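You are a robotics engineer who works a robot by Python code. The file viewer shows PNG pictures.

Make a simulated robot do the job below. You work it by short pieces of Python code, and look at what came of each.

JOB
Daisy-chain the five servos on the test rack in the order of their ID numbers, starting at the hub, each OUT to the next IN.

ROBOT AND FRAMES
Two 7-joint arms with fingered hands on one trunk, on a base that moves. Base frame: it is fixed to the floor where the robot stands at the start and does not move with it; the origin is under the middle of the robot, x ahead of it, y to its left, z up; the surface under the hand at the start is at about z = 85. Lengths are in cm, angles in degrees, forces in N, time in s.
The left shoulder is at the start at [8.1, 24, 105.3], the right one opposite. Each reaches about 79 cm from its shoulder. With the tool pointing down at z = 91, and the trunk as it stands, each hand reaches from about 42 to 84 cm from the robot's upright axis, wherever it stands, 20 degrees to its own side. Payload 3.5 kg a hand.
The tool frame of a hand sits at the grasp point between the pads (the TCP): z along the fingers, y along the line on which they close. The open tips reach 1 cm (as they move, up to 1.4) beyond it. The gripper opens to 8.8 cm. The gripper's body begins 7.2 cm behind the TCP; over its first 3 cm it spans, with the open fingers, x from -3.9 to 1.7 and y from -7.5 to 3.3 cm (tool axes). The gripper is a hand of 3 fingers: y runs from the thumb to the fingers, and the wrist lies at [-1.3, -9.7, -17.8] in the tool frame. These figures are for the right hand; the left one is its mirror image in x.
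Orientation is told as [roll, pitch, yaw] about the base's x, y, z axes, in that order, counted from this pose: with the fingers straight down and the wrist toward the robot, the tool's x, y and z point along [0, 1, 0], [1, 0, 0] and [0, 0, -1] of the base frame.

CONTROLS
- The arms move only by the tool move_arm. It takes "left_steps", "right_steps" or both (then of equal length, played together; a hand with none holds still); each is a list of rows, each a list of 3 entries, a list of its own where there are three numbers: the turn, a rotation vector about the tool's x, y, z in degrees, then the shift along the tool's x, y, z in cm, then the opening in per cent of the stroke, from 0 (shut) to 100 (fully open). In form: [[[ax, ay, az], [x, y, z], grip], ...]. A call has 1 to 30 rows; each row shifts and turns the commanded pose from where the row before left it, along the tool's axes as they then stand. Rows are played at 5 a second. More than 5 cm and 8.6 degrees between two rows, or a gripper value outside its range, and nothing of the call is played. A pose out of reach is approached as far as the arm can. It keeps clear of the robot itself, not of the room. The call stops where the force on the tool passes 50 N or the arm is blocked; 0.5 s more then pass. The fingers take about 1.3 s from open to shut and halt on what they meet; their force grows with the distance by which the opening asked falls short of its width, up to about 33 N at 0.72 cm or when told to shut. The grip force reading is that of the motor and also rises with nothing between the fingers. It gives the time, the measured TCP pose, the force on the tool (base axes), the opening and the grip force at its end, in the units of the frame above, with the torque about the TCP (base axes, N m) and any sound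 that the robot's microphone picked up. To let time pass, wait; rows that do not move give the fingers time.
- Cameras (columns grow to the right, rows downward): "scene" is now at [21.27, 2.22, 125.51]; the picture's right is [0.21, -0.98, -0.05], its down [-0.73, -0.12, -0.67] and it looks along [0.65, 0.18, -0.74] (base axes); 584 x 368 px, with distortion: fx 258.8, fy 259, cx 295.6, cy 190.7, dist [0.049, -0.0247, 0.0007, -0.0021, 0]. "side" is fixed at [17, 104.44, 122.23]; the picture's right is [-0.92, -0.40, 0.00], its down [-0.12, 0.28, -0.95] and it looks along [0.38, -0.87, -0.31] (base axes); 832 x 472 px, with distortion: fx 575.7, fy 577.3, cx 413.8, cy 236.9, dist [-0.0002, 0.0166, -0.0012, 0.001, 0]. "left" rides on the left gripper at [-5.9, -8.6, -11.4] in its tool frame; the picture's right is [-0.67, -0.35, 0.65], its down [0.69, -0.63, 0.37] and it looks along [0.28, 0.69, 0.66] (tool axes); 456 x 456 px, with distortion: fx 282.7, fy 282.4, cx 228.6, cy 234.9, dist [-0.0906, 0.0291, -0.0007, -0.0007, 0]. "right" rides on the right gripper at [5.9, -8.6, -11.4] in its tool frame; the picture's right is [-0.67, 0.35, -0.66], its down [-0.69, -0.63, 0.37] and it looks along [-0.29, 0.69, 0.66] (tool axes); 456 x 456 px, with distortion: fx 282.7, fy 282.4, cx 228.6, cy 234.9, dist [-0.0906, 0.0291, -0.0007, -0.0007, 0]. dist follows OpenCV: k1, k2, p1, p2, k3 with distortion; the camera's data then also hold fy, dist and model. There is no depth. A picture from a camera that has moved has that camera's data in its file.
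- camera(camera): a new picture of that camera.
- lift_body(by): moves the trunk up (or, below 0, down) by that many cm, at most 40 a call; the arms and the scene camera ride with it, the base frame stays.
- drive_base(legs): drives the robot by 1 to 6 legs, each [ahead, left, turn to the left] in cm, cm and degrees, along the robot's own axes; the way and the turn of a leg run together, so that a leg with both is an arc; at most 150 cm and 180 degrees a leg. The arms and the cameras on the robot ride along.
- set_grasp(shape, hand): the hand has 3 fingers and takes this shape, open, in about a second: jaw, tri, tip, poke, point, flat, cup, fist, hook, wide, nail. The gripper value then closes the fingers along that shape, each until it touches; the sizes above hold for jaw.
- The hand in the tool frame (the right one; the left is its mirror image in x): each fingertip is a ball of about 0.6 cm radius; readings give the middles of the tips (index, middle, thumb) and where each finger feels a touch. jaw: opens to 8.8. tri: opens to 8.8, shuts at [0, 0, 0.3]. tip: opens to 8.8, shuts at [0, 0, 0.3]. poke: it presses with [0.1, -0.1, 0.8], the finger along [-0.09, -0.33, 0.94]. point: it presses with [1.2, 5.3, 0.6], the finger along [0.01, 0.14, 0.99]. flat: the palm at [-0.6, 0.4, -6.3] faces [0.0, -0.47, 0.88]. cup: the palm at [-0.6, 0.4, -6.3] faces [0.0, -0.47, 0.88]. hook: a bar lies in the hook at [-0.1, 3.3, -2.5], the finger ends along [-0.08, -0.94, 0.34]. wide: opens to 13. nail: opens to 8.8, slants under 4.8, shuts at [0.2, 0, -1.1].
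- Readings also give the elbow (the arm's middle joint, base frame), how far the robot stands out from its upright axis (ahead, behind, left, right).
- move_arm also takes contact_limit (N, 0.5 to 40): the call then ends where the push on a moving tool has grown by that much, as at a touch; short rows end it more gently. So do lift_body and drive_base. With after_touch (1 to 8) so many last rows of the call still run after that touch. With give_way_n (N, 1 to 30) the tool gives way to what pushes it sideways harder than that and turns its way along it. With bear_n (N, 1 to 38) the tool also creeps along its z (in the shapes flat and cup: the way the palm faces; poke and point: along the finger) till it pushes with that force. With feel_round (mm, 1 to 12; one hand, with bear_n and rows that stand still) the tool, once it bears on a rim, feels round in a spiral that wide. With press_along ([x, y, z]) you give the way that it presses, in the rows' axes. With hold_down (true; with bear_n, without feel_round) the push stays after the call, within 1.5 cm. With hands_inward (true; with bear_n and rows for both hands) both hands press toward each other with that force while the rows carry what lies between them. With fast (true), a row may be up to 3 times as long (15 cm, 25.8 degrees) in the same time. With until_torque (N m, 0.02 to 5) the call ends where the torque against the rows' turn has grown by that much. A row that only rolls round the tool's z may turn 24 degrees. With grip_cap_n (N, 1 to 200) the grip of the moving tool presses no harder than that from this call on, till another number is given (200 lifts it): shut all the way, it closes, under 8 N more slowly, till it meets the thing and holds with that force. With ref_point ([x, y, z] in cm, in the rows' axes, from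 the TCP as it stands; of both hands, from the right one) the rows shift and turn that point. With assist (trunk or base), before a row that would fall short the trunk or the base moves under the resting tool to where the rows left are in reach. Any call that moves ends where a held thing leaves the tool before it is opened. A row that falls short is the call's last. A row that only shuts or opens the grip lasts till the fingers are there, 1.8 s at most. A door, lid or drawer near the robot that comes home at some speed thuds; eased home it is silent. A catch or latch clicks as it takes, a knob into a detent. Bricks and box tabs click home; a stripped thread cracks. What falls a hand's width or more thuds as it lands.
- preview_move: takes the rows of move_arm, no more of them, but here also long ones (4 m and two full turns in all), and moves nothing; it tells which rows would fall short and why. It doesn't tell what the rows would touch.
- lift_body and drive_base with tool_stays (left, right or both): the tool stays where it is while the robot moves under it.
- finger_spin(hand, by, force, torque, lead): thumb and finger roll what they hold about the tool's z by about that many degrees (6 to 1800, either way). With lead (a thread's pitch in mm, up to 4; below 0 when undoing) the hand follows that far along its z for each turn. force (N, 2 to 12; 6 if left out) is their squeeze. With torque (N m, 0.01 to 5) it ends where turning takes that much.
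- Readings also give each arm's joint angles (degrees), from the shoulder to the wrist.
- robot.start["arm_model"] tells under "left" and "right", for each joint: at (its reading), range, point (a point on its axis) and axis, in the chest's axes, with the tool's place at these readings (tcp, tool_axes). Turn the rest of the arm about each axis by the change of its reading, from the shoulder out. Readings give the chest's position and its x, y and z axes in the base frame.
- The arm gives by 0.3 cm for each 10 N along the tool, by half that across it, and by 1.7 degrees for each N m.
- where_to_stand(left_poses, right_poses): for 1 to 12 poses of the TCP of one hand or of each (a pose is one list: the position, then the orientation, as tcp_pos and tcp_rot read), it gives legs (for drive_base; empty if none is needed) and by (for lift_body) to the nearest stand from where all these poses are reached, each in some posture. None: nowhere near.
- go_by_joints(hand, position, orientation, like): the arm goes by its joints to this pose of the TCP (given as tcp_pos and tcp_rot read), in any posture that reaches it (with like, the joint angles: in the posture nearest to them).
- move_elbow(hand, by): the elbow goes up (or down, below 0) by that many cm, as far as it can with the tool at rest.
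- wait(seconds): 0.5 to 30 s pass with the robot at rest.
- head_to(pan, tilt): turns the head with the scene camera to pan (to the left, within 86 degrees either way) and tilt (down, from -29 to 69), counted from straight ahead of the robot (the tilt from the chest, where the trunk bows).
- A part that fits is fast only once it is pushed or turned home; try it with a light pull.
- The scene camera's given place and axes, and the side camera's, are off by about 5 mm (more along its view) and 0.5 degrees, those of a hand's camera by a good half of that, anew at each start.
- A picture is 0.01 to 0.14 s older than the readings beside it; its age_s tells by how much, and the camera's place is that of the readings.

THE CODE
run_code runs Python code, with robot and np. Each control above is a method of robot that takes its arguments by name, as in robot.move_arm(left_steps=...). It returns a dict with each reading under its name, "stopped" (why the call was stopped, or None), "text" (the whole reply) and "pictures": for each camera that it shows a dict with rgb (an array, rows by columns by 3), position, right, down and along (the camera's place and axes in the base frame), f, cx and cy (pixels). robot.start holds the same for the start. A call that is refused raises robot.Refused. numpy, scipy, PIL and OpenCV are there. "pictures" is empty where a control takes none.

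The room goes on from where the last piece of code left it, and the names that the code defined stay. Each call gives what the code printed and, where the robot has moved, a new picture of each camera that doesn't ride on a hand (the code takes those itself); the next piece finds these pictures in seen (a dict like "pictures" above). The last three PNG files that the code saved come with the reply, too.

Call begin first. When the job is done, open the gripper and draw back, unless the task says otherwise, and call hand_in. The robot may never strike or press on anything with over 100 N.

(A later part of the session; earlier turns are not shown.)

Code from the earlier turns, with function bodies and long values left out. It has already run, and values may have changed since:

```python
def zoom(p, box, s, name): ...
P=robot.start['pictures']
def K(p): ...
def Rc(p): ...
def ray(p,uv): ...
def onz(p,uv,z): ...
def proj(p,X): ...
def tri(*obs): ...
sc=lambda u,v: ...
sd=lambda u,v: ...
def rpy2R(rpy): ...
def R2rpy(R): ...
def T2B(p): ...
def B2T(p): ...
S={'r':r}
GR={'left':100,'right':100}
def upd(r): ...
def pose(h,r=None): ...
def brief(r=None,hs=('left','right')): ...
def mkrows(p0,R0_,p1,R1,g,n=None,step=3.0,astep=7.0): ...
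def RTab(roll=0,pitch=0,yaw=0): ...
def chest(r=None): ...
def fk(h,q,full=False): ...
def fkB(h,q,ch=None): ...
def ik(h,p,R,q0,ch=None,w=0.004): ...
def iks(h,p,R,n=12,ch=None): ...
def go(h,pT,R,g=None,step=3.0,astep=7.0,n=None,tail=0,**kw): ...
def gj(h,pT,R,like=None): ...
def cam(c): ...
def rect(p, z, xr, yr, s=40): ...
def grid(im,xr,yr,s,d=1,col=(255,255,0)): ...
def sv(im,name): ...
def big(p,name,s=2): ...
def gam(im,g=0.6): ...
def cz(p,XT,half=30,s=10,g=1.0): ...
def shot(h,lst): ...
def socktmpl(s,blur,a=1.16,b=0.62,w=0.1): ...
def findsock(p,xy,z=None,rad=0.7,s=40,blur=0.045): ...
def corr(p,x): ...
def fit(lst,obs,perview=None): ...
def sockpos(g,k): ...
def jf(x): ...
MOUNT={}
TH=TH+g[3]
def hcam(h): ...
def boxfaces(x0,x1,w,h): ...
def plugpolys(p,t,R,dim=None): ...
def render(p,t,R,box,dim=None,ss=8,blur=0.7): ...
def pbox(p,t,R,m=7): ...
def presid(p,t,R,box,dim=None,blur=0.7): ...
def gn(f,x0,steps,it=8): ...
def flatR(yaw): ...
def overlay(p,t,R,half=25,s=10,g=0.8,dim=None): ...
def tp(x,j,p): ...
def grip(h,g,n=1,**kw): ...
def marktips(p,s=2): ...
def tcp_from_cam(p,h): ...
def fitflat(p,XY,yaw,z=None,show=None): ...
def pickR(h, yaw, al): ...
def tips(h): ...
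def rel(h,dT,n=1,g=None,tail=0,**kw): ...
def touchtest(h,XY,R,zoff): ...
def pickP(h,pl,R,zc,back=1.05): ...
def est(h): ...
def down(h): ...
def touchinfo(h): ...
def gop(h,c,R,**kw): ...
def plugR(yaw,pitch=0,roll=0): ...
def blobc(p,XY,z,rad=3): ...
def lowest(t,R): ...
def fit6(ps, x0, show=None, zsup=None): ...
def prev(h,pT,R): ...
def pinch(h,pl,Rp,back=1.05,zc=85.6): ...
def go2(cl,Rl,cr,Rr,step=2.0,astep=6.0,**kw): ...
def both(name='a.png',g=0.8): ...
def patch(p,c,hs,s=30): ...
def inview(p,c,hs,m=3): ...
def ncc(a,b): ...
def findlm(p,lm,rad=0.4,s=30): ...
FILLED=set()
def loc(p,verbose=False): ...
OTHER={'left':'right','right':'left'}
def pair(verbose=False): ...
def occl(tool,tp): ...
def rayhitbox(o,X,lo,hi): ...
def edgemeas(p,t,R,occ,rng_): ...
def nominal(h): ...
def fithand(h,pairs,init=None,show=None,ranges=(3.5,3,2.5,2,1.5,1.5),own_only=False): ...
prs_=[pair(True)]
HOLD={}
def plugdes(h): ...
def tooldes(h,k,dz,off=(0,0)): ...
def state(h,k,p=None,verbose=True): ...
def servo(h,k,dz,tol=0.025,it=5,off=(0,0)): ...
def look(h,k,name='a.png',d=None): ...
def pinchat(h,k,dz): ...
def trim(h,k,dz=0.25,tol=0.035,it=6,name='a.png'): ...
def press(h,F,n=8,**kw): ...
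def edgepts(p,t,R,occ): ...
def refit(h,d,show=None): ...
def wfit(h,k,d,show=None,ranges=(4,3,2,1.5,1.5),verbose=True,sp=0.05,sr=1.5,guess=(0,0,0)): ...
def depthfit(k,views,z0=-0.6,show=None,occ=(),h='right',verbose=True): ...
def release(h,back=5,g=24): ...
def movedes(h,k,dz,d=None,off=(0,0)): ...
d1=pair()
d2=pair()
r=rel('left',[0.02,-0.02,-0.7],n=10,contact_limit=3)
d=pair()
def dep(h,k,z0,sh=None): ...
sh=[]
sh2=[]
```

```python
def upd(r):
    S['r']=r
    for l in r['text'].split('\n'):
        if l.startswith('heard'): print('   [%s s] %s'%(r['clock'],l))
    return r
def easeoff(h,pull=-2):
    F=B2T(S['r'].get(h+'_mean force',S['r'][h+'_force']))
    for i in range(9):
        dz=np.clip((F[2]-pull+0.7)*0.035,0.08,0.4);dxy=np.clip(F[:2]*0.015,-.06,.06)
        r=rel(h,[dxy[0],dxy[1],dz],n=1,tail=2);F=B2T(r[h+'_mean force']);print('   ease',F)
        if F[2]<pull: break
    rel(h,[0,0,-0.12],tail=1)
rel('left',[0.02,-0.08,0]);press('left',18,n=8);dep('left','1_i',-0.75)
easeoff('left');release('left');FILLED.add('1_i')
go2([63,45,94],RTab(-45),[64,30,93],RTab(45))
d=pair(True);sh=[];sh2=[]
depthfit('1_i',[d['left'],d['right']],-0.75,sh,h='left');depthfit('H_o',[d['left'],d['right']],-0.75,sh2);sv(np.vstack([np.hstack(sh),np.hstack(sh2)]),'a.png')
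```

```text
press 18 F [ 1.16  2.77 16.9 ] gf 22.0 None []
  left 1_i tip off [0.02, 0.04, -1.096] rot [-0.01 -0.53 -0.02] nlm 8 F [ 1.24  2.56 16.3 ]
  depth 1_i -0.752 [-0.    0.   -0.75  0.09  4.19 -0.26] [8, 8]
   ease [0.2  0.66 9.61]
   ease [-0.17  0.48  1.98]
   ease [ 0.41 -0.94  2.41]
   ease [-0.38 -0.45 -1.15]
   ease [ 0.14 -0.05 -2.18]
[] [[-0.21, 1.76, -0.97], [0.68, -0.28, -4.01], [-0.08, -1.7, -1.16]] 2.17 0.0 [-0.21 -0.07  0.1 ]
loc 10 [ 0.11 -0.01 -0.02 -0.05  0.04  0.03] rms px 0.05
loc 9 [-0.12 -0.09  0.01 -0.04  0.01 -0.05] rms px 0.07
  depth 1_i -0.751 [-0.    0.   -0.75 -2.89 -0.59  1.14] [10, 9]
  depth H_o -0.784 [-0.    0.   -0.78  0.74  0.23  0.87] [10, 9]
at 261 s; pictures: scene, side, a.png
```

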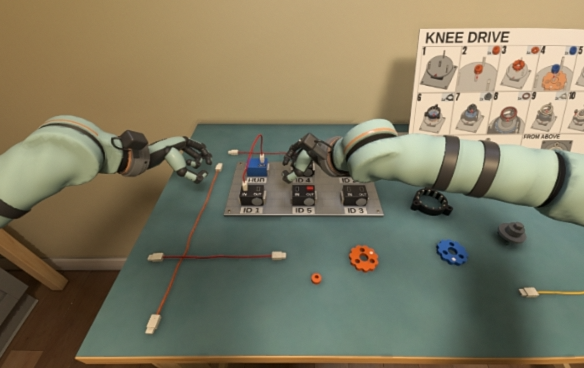

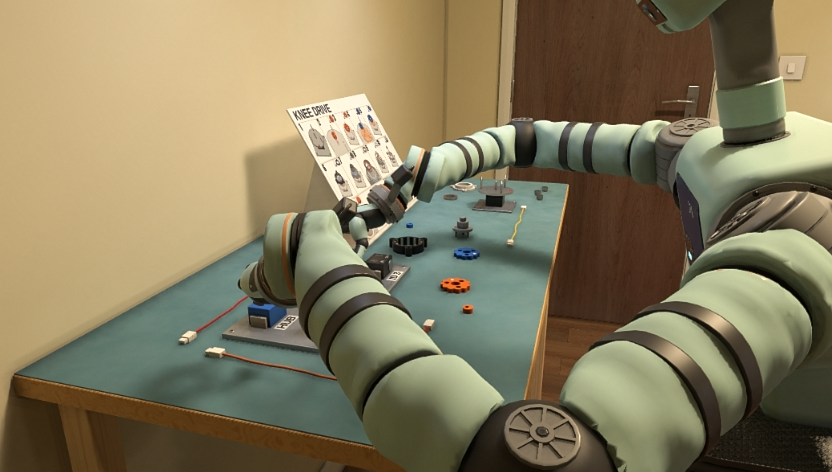

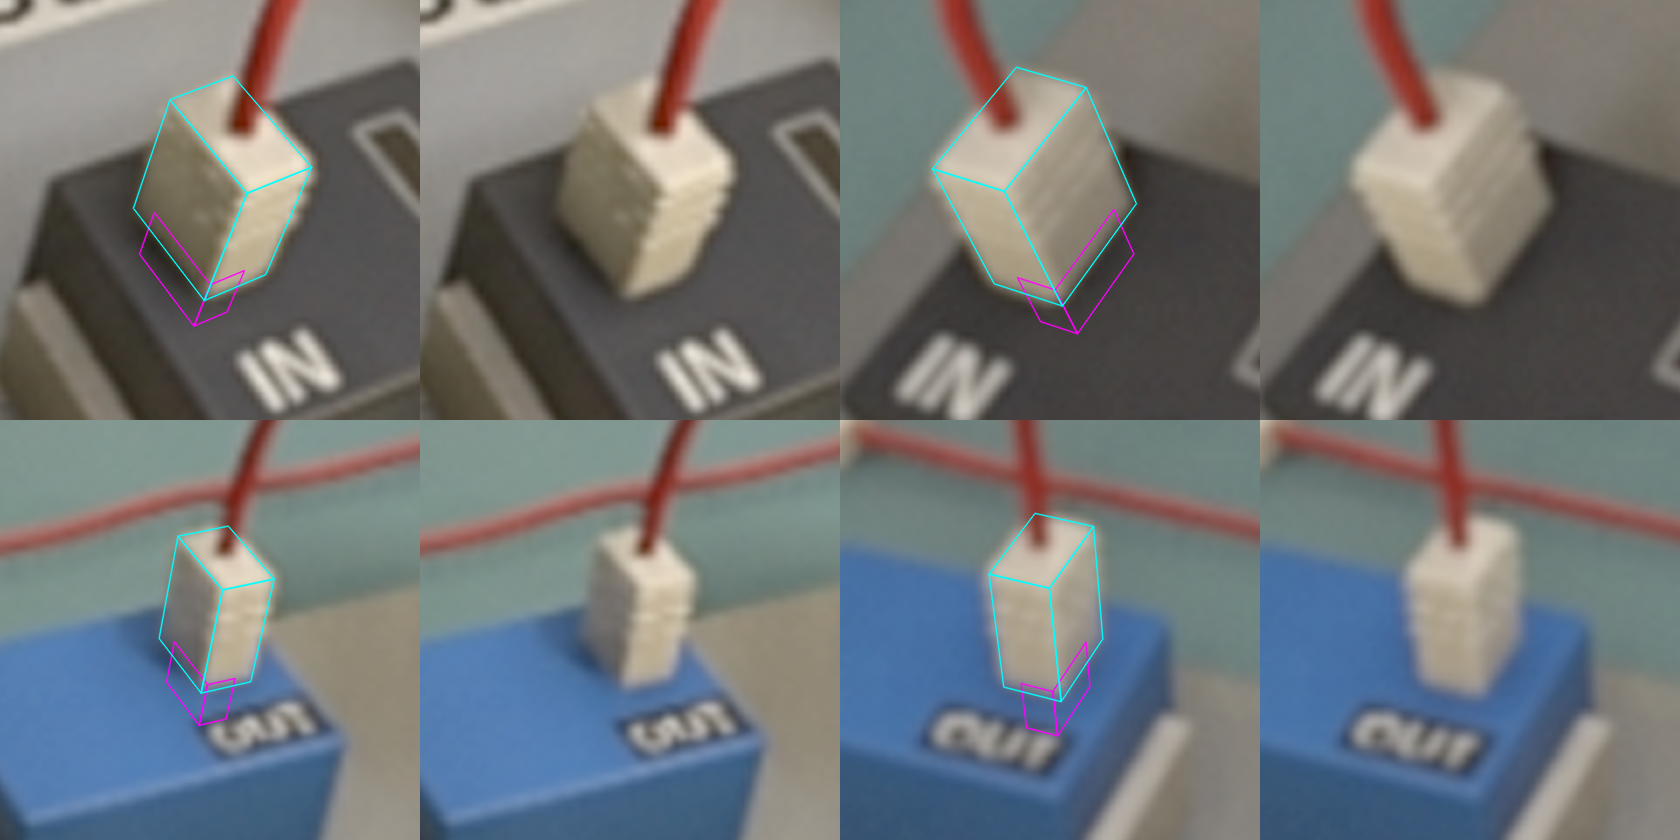

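```python
go2([58,48,96],RTab(-30),[58,27,96],RTab(30))
go2([47.5,55,90],RTab(0),[47.5,28,90],RTab(0));brief()
pl_,pr=both();sh=[]
Cl,e=fitflat(pl_,[49,52.7],91,show=sh);print(Cl,e);Cr,e=fitflat(pr,[49.2,30.4],-89,show=sh);print(Cr,e);sv(np.hstack(sh),'b.png')
```

```text
left T [47.61 55.21 88.87] rpyT [-0.1  0.  -0.2] F [ 0.69 -0.09 -1.8 ] op 2.17 gf 0.0 q [ 54  99 -38 141  82 -77  92] elb [ 20.69  79.5  110.93]
right T [47.19 27.74 89.14] rpyT [-0.4  0.2  0.2] F [-0.04  0.51  0.8 ] op 2.16 gf 0.2 q [120  39 -92 124  95 -99 146] elb [ 41.97  -0.13 117.01]
  > left joints allow a turn about the tool's z of: [120.0, -50.0]
  > right joints allow a turn about the tool's z of: [60.0, -160.0]
[49.05 52.55 92.59] 5.8
[ 49.15  30.42 -89.29] 5.9
at 265 s; pictures: scene, side, a.png, b.png
```

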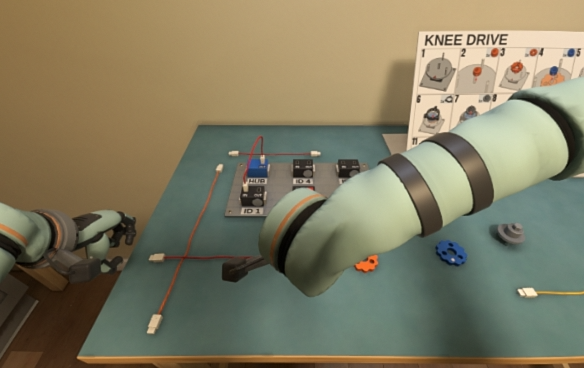

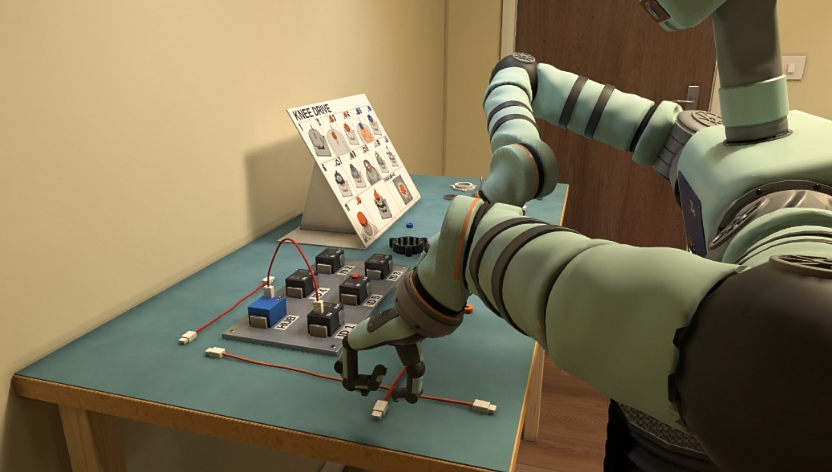

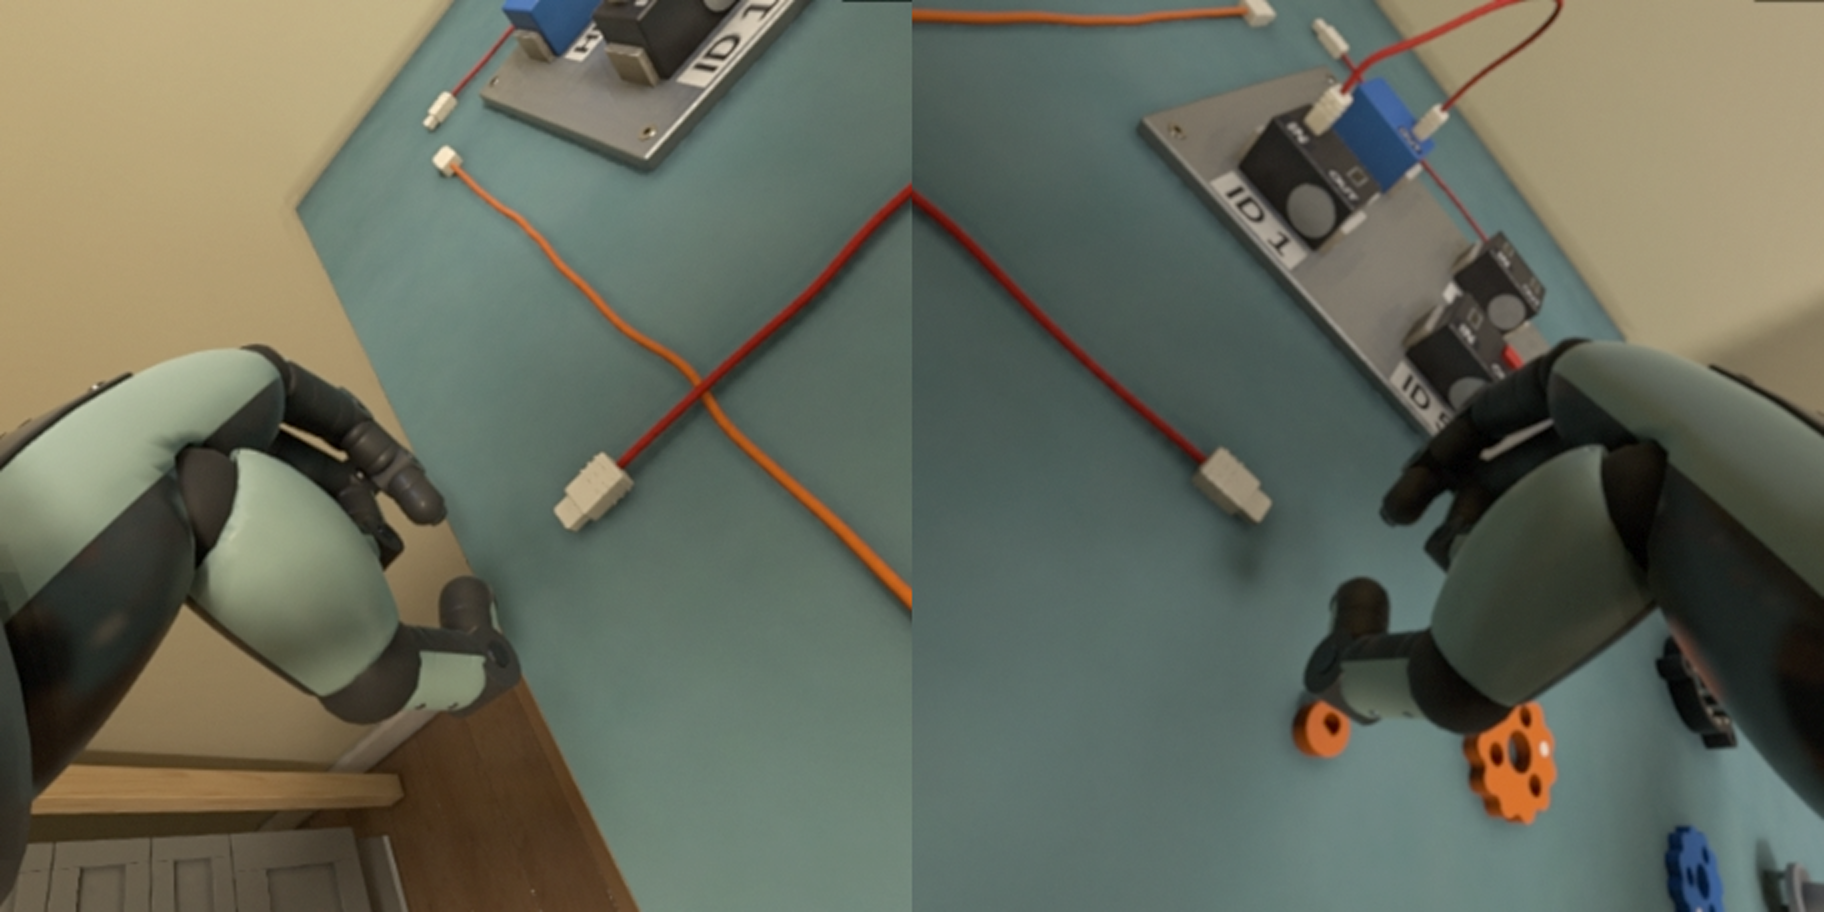

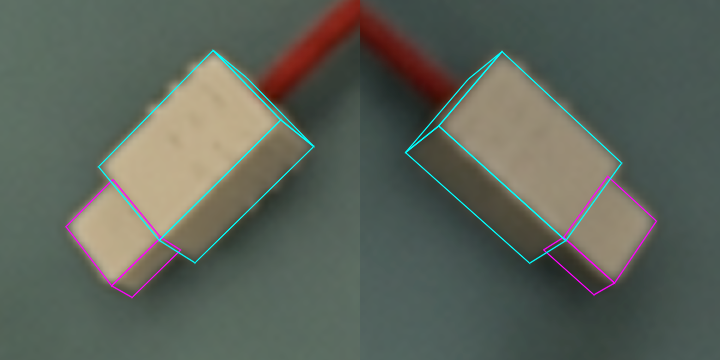

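```python
def base_T():
    x,y,hd=S['r']['robot x, y, heading'];return B2T([x,y,0])[:2],hd-TH
def drive_to(X,Y,stay=None,hd=0):
    b,a=base_T();d=np.array([X,Y])-b;c,s=np.cos(np.radians(a)),np.sin(np.radians(a))
    kw={'tool_stays':stay} if stay else {}
    r=upd(robot.drive_base(legs=[[float(c*d[0]+s*d[1]),float(-s*d[0]+c*d[1]),float(hd-a) if abs(hd-a)>1 else 0.0]],**kw));print('base',base_T(),r['stopped']);return r
print(base_T())
go2([48,53,92],RTab(0),[48,30,92],RTab(0))
drive_to(-8,27,'both');brief()
def hover(h,pl,Rp,back=1.05,zc=85.6,g=25,zs=(89,)):
    for z in zs: go(h,pickP(h,pl,Rp,z,back),Rp,g=g)
    r=go(h,pickP(h,pl,Rp,zc+1.0,back),Rp,step=1.5,g=g)
    if r['stopped']: print(r['stopped'])
Cl=[49.04,52.65,92];Cr=[49.17,30.43,-89.3]
hover('left',Cl,pickR('left',Cl[2],0),0.85);a=pinch('left',Cl,pickR('left',Cl[2],0),0.85)
hover('right',Cr,pickR('right',Cr[2],0),0.85);b=pinch('right',Cr,pickR('right',Cr[2],0),0.85)
sv(np.vstack([a,b]),'a.png');brief()
```

```text
(array([ 2.32, 27.32]), np.float64(0.0020960592015448754))
base (array([-7.55, 27.05]), np.float64(-0.3979039407984546)) None
left T [47.84 53.   90.9 ] rpyT [-0.2  0.  -0.3] F [0.36 0.46 0.6 ] op 2.17 gf 0.1 q [ 68  78 -42 118  88 -91  84] elb [ 19.08  75.83 105.49]
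right T [48.04 29.77 90.86] rpyT [0.  0.2 0. ] F [ 0.21  0.07 -0.1 ] op 2.16 gf 0.1 q [115  36 -88  98  93 -92 120] elb [ 32.48   0.27 114.28]
corr [-0.06 -0.06 -0.2 ]
touched True off [ 0.23 -0.08  0.03] [85.65 85.65]
['left_touch: [[-0.52, 1.36, -0.38], -, -]'] [[-0.22, 1.62, -1.16], [0.68, -0.28, -4.01], [-0.08, -1.7, -1.16]] 2.21 0.0 [-0.07  0.21  0.4 ]
['left_touch: [[-0.22, 0.47, -0.8], -, [-0.27, -0.74, -1.21]]'] [[-0.31, 0.79, -1.08], [0.64, -0.28, -4.48], [-0.21, -1.22, -1.16]] 0.88 5.9 [0.31 0.06 1.4 ]
['left_touch: [[-0.17, 0.47, -0.98], -, [-0.24, -0.82, -1.27]]'] [[-0.31, 0.79, -1.08], [0.7, -0.24, -4.85], [-0.21, -1.22, -1.16]] 0.85 6.4 [-0.19  0.12  0.2 ]
['left_touch: [[-0.13, 0.54, -0.94], -, [-0.31, -0.7, -1.19]]'] [[-0.28, 0.69, -1.02], [0.7, -0.24, -4.85], [-0.3, -1.14, -1.25]] 0.58 20.6 [-1.69 -0.59  0.5 ]
corr [-0.15  0.06  0.09]
touched True off [-0.04  0.04 -0.08] [85.56 85.71]
['right_touch: [[0.43, 1.44, -0.42], -, -]'] [[0.17, 1.75, -1.01], [-0.66, -0.32, -4.02], [0.04, -1.82, -1.19]] 2.24 0.1 [-0.71 -0.82  1.2 ]
['right_touch: [[0.1, 0.53, -0.71], -, [0.13, -0.76, -1.03]]'] [[0.34, 0.75, -1.11], [-0.61, -0.24, -4.85], [0.2, -1.17, -1.15]] 0.74 5.9 [-0.41 -0.05  4.  ]
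['right_touch: [[0.19, 0.49, -0.91], -, [0.19, -0.64, -1.1]]'] [[0.27, 0.79, -0.97], [-0.7, -0.31, -4.98], [0.2, -1.17, -1.15]] 0.68 5.9 [-0.   -0.81 -0.2 ]
['right_touch: [[0.05, 0.36, -0.66], -, [-0.03, -0.79, -0.71]]'] [[0.27, 0.79, -0.97], [-0.74, -0.21, -5.02], [0.21, -1.19, -1.1]] 0.5 19.5 [0.56 1.24 0.4 ]
left T [49.18 51.92 85.52] rpyT [-0.1  0.2  2.4] F [ 0.38 -0.15  0.5 ] op 0.56 gf 20.4 q [ 64  72 -46 115  78 -89  88] elb [ 20.54  74.53 101.93]
right T [49.2  31.15 85.48] rpyT [-0.2 -0.3  1.1] F [0.56 1.24 0.4 ] op 0.5 gf 19.5 q [110  31 -90  94  84 -88 120] elb [ 33.37   2.48 110.28]
  > left_touch: [[-0.11, 0.38, -0.82], -, [-0.22, -0.69, -1.06]]
  > right_touch: [[0.05, 0.36, -0.66], -, [-0.03, -0.79, -0.71]]
  > right joints allow a turn about the tool's z of: [60.0, -140.0]
at 290 s; pictures: scene, side, a.png
```

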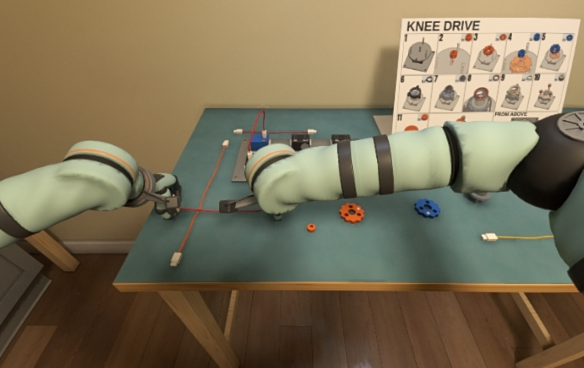

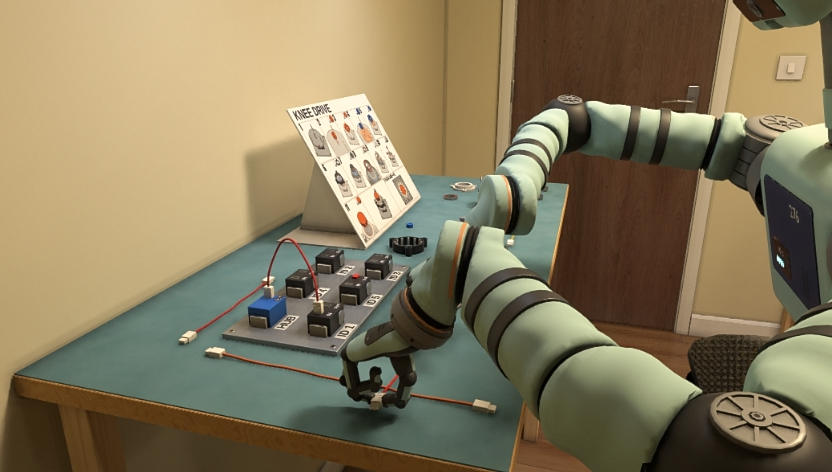

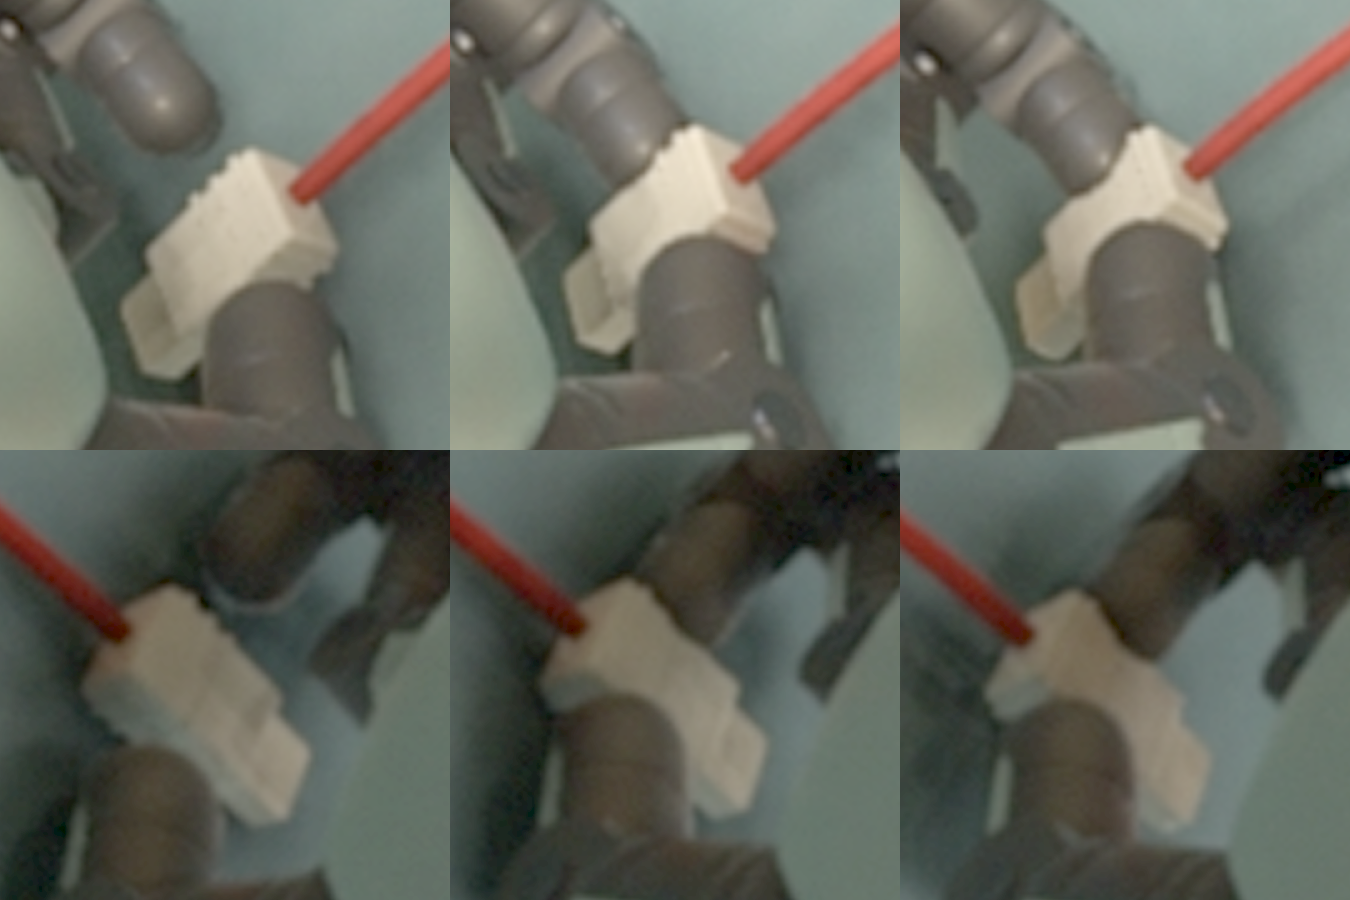

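```python
print(B2T(onz(P['scene'],(371,257),85.5)),B2T(onz(P['scene'],(559,265),85.5)),B2T(onz(P['scene'],(237,222),85.5)),B2T(onz(P['scene'],(319,219),85.5)))
go2([49,51.6,90],RTab(0),[49,31.4,90],RTab(0))
go2([40,38,90],RTab(0),[40,17.8,90],RTab(0))
go2([40,18.5,90],RTab(0),[40,-1.8,90],RTab(0));brief()
pl_,pr=both()
```

```text
[43.03 -8.98 85.5 ] [ 43.55 -37.26  85.5 ] [48.86 15.34 85.5 ] [50.3  -0.19 85.5 ]
left T [39.87 18.66 88.83] rpyT [ 0.1 -0.2  0.1] F [0.7  0.72 0.7 ] op 0.56 gf 20.1 q [ 100   23  -70  106   95 -126  143] elb [ 33.45  48.33 105.45]
right T [40.17 -1.97 88.97] rpyT [0.3 0.1 0. ] F [ 0.75  0.31 -0.2 ] op 0.5 gf 20.2 q [ 98  99 -87 136  79 -67  90] elb [ 12.3  -24.31 114.17]
  > left_touch: [[-0.16, 0.35, -0.8], -, [-0.22, -0.78, -1.12]]
  > right_touch: [[0.06, 0.36, -0.69], -, [0.03, -0.75, -0.7]]
  > left joints allow a turn about the tool's z of: [170.0, -40.0]
  > right joints allow a turn about the tool's z of: [60.0, -120.0]
at 296 s; pictures: scene, side, a.png
```

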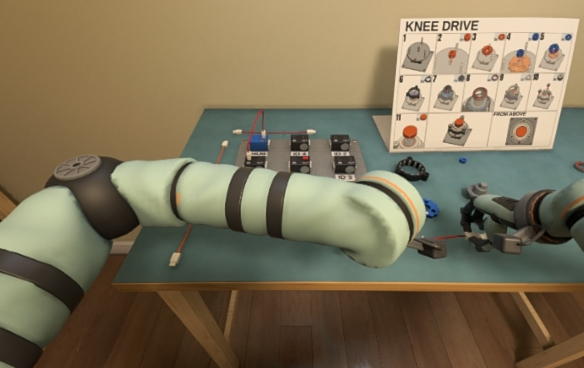

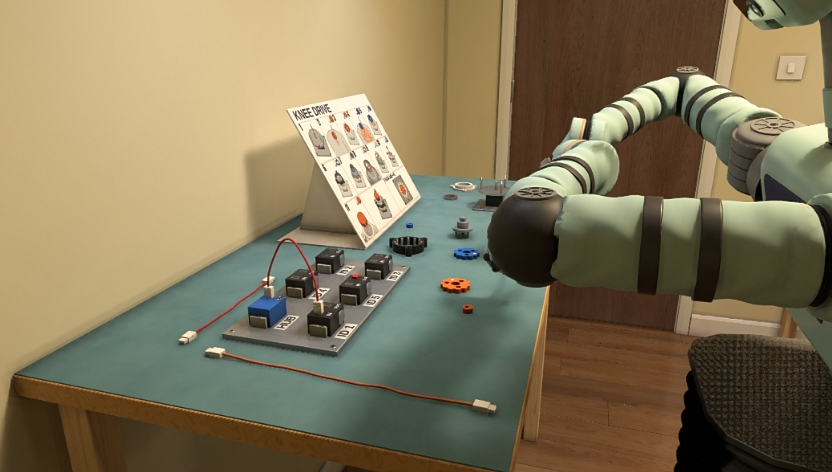

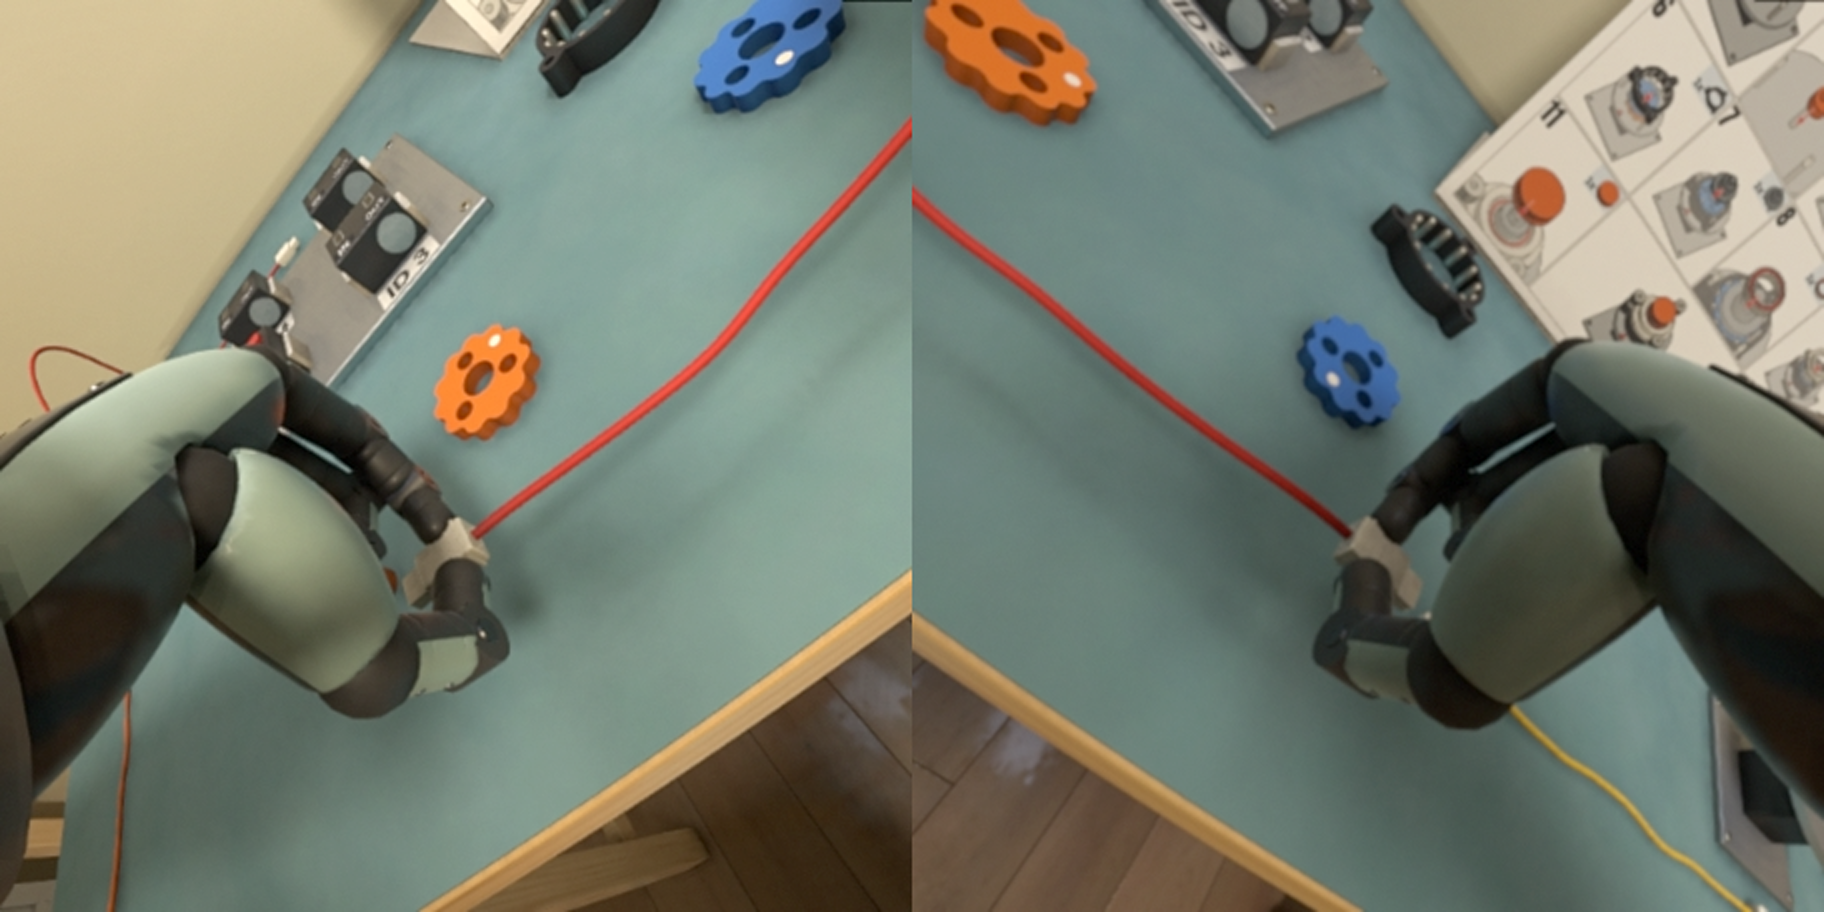

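```python
def setdown(h,g=24,up=5):
    r=rel(h,[0,0,-1.3],n=12,contact_limit=2);print('touched',r['stopped'] is not None,tips(h)[[0,2],2])
    rel(h,[0,0,0.05]);grip(h,g,3);r=rel(h,[0,0,up],n=4)
go2([40.3,18.5,86.4],RTab(0),[40.3,-1.8,86.4],RTab(0),step=1.2)
setdown('left');setdown('right')
go2([42,35,96],RTab(0),[46,2,100],RTab(0))
gop('left',[37,52,92],RTab(0,0,-45));brief()
upd(robot.wait(seconds=0.5));p=hcam('left');big(p,'a.png');sh=[]
On,e=fitflat(p,[37.3,47.2],178,show=sh);print(On,e);sv(np.hstack(sh),'b.png')
```

```text
touched True [85.69 85.67]
touched True [85.57 85.73]
left T [37.45 52.25 90.94] rpyT [ -0.1  -0.5 -45. ] F [ 0.03  0.2  -0.7 ] op 2.2 gf 0.1 q [ 32  84  -5 129 111 -77  27] elb [ 10.67  79.26 102.43]
right T [46.1   2.05 98.71] rpyT [0.2 0.2 0. ] F [-0.28  0.14  0.5 ] op 2.13 gf 0.0 q [111  88 -81 120 100 -81  86] elb [ 17.8  -21.4  116.86]
  > left joints allow a turn about the tool's z of: [80.0, -90.0]
[ 37.68  48.37 176.55] 4.8
at 313 s; pictures: scene, side, a.png, b.png
```

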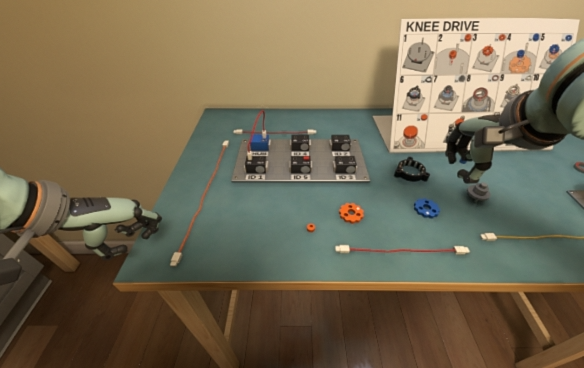

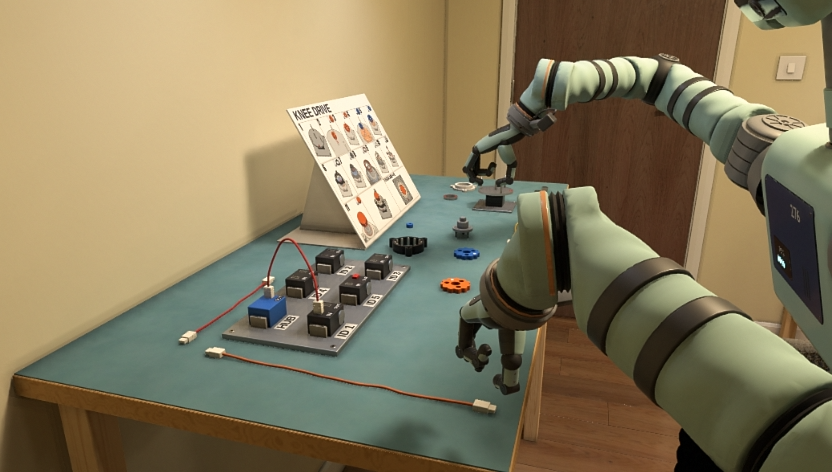

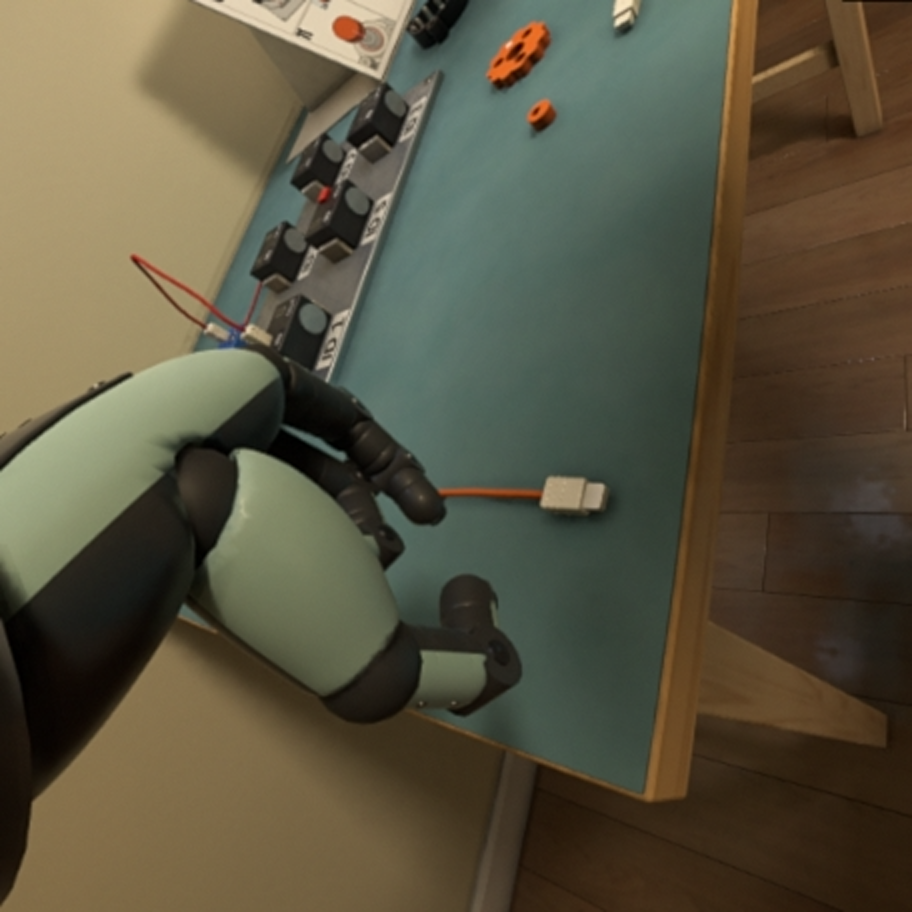

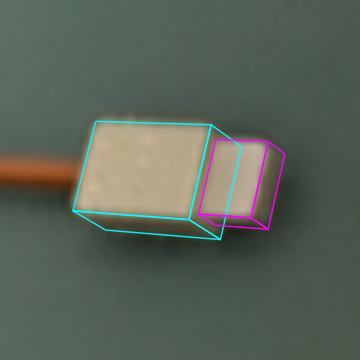

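```python
Rp=RTab(0,0,On[2]-270)
hover('left',On,Rp,0.85,zs=(91,));brief(hs=['left']);a=pinch('left',On,Rp,0.85);sv(a,'a.png')
r=gop('left',[28.5,49.5,87.5],Rp,step=1.0);touchinfo('left');brief(hs=['left']);s1=cam('side')
for c,yw in (([29.5,43,87.5],-70),([33,36,87.5],-45),([38,31,87.5],-20),([42,29.5,87],0)):
    r=gop('left',c,RTab(0,0,yw),step=1.2,astep=5)
    if r['stopped']: print(r['stopped']);break
touchinfo('left');brief()
```

```text
left T [38.69 48.42 85.51] rpyT [  0.3   0.2 -93.4] F [-0.17  0.22  0.2 ] op 2.2 gf 0.1 q [  47   65  -20  111  133 -100  -17] elb [18.11 74.62 95.6 ]
  > left joints allow a turn about the tool's z of: [50.0, -130.0]
corr [ 0.09 -0.3   0.03]
touched True off [-0.13 -0.07  0.  ] [85.71 85.69]
['left_touch: [[-0.49, 1.33, -0.34], -, -]'] [[-0.24, 1.7, -1.12], [0.77, -0.26, -4.05], [-0.19, -1.83, -1.08]] 2.19 0.0 [0.35 0.36 0.5 ]
['left_touch: [[-0.37, 0.53, -0.95], -, [-0.22, -0.78, -1.13]]'] [[-0.3, 0.86, -1.09], [0.69, -0.4, -4.28], [-0.21, -1.32, -1.28]] 1.02 5.9 [-0.27 -0.57 -0.1 ]
['left_touch: [[-0.34, 0.32, -1.0], -, [-0.19, -0.79, -1.11]]'] [[-0.46, 0.78, -0.97], [0.69, -0.28, -4.8], [-0.16, -1.2, -1.07]] 0.67 5.4 [-0.36 -0.46  0.2 ]
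['left_touch: [[-0.12, 0.41, -0.71], -, [-0.01, -0.75, -0.69]]'] [[-0.34, 0.74, -0.95], [0.71, -0.14, -4.97], [-0.16, -1.2, -1.07]] 0.49 19.9 [-0.07  0.21 -0.2 ]
['left_touch: [[-0.15, 0.42, -0.71], -, [0.06, -0.83, -0.75]]'] [[-0.34, 0.74, -0.95], [0.71, -0.14, -4.97], [-0.16, -1.2, -1.07]] 0.49 19.4 [-0.07  1.02 -0.5 ]
left T [28.66 49.4  86.54] rpyT [ -0.3  -0.1 -93.1] F [-0.07  1.02 -0.5 ] op 0.49 gf 19.4 q [ 28  76  -6 131 135 -91 -15] elb [10.45 79.07 97.82]
  > left_touch: [[-0.15, 0.42, -0.71], -, [0.06, -0.83, -0.75]]
  > left joints allow a turn about the tool's z of: [190.0, -40.0]
['left_touch: [[-0.25, 0.4, -1.16], -, [-0.26, -0.84, -1.06]]'] [[-0.33, 0.61, -1.14], [0.71, -0.14, -4.97], [-0.22, -1.23, -1.16]] 0.49 20.2 [-0.72 -0.11  0.4 ]
left T [42.26 29.64 85.75] rpyT [ 0.2 -0.1  0. ] F [-0.72 -0.11  0.4 ] op 0.49 gf 20.2 q [  82   38  -60  119   87 -127  131] elb [31.13 59.05 98.79]
right T [46.    1.87 98.81] rpyT [0.2 0.1 0. ] F [-0.9   0.82  0.7 ] op 2.13 gf 0.0 q [112  88 -81 121 101 -82  86] elb [ 17.64 -21.34 116.46]
  > left_touch: [[-0.25, 0.4, -1.16], -, [-0.26, -0.84, -1.06]]
  > left joints allow a turn about the tool's z of: [160.0, -30.0]
at 333 s; pictures: scene, side, a.png
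```

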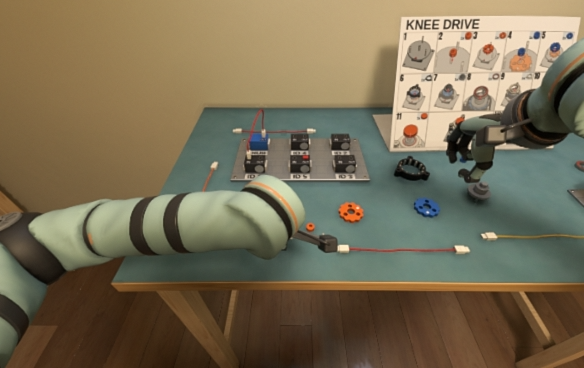

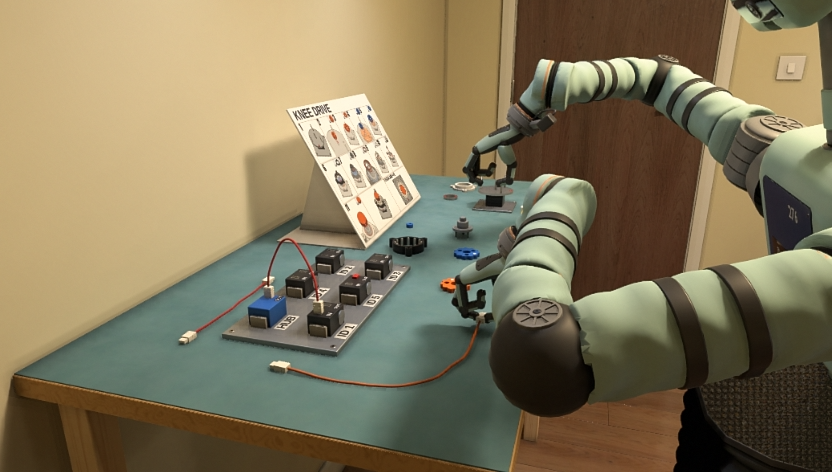

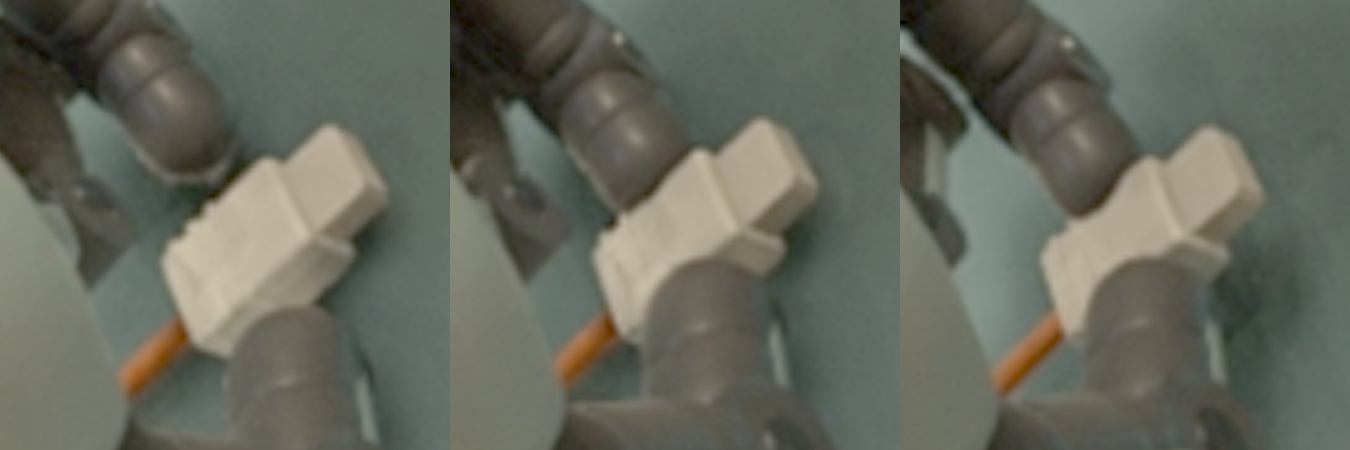

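```python
gop('left',[42.3,29.7,86.4],RTab(0));setdown('left')
gop('left',[48,45,96],RTab(0));drive_to(-2,33);
gop('left',[61,52,91],RTab(-20));upd(robot.wait(seconds=0.5));p=loc(hcam('left'),True);big(p,'a.png');sh=[]
O1,e=fitflat(p,[63.5,47.5],0,show=sh);print(O1,e);sv(np.hstack(sh),'b.png');brief()
Rr=pickR('right',O1[2],45);c=pickP('right',O1,Rr,86)
for q,m in iks('right',T2B(c),Rr): print(np.round(q),round(m),[B2T(a) for a in fkB('right',q)[2][3:]])
print('cam',c+B2T(Rr@MOUNT['right'][0]))
```

```text
touched True [85.79 85.71]
base (array([-2.25, 33.01]), np.float64(-0.3979039407984546)) None
loc 2 [-0.01  0.08  0.03 -0.03 -0.01  0.01] rms px 0.01
[64.33 47.16 -6.65] 6.2
left T [60.95 51.56 89.79] rpyT [-19.9  -0.2  -0.3] F [-0.6   1.59 -0.5 ] op 2.18 gf 0.1 q [ 62  54 -26  99  83 -88  76] elb [29.67 75.54 95.72]
right T [51.6   8.24 98.72] rpyT [0.2 0.2 0.1] F [-0.02 -0.91  1.  ] op 2.13 gf 0.0 q [112  88 -81 121 101 -81  86] elb [ 23.38 -15.23 116.36]
[ 97.  17. -76.  66.  56. -46.   3.] 40 [array([ 38.71,  13.33, 101.97]), array([ 44.6 ,  20.8 , 100.73]), array([51.46, 38.9 , 98.82]), array([54.92, 41.83, 95.72])]
[ 124.   12. -123.   66. -139.   18. -146.] 24 [array([ 37.06,  18.92, 113.64]), array([ 43.29,  25.25, 110.  ]), array([51.46, 38.91, 98.83]), array([54.92, 41.83, 95.72])]
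[  91.   15.  -66.   66. -154.   51.  149.] 10 [array([38.1 , 13.46, 99.06]), array([44.12, 20.9 , 98.43]), array([51.46, 38.9 , 98.83]), array([54.92, 41.83, 95.72])]
[ 69. -18.  -4.  65. 164.  71.  95.] 0 [array([29.06, 23.86, 88.91]), array([36.9 , 29.21, 90.33]), array([51.46, 38.9 , 98.83]), array([54.92, 41.83, 95.72])]
cam [51.64 40.21 88.92]
at 345 s; pictures: scene, side, a.png, b.png
```

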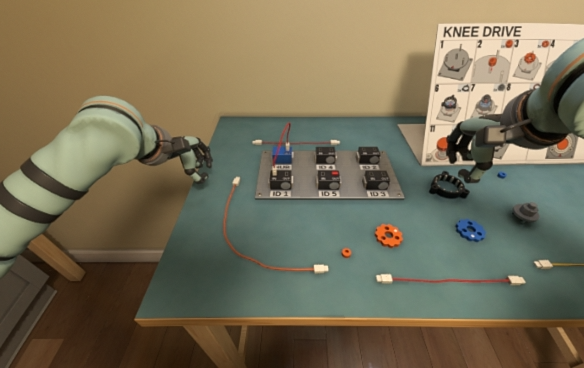

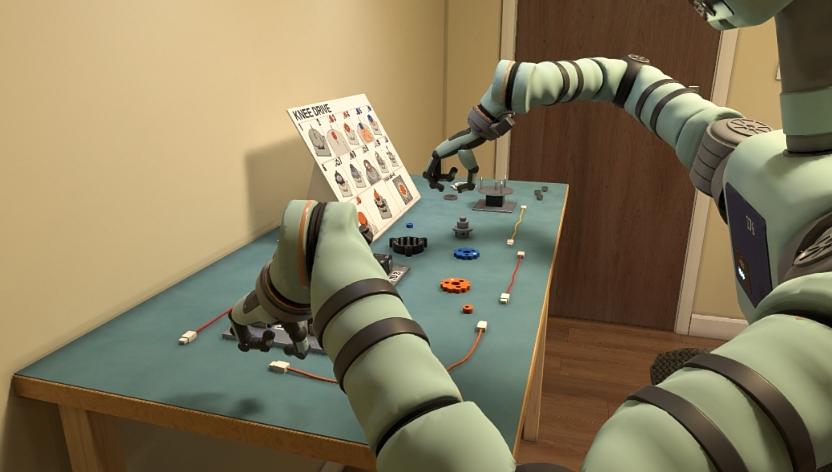

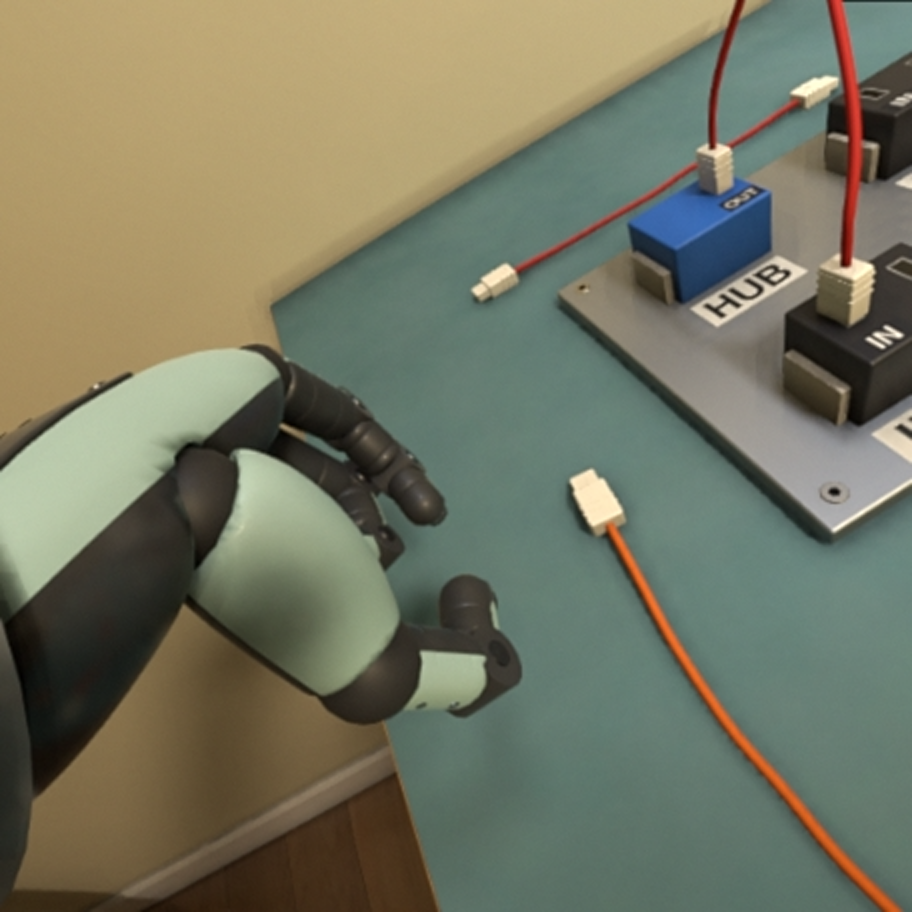

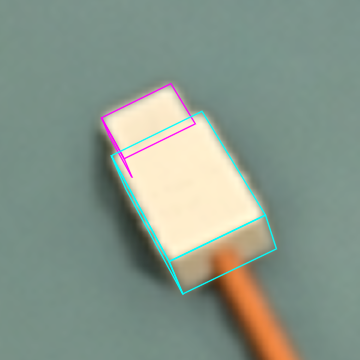

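```python
gop('left',[58,58,97],RTab(-30));gop('left',[58,66,100],RTab(-45,0,-10))
gop('right',[50,30,98],RTab(-10,0,35));r=gop('right',[55,47,95],Rr);brief()
hover('right',O1,Rr,1.15,zs=(91,));brief(hs=['right'])
p=hcam('right');big(p,'a.png')
```

```text
left T [57.96 65.44 99.16] rpyT [-45.   -0.2  -9.9] F [ 0.36 -0.35 -0.8 ] op 2.18 gf 0.0 q [ 52  65  -2  81 128 -92  46] elb [24.57 80.93 97.93]
right T [55.82 46.81 94.44] rpyT [-44.7   0.1  83.2] F [-0.21  0.73  0.2 ] op 2.13 gf 0.0 q [111  28 -81  93  63 -60  27] elb [ 38.66   9.8  111.42]
  > right joints allow a turn about the tool's z of: [120.0, -80.0]
right T [64.09 47.44 85.94] rpyT [-45.1   0.2  83.6] F [-0.45 -0.35 -0.1 ] op 2.13 gf 0.1 q [102  18 -83  68  58 -42   8] elb [ 38.67  13.26 105.25]
  > right joints allow a turn about the tool's z of: [100.0, -50.0]
at 356 s; pictures: scene, side, a.png
```

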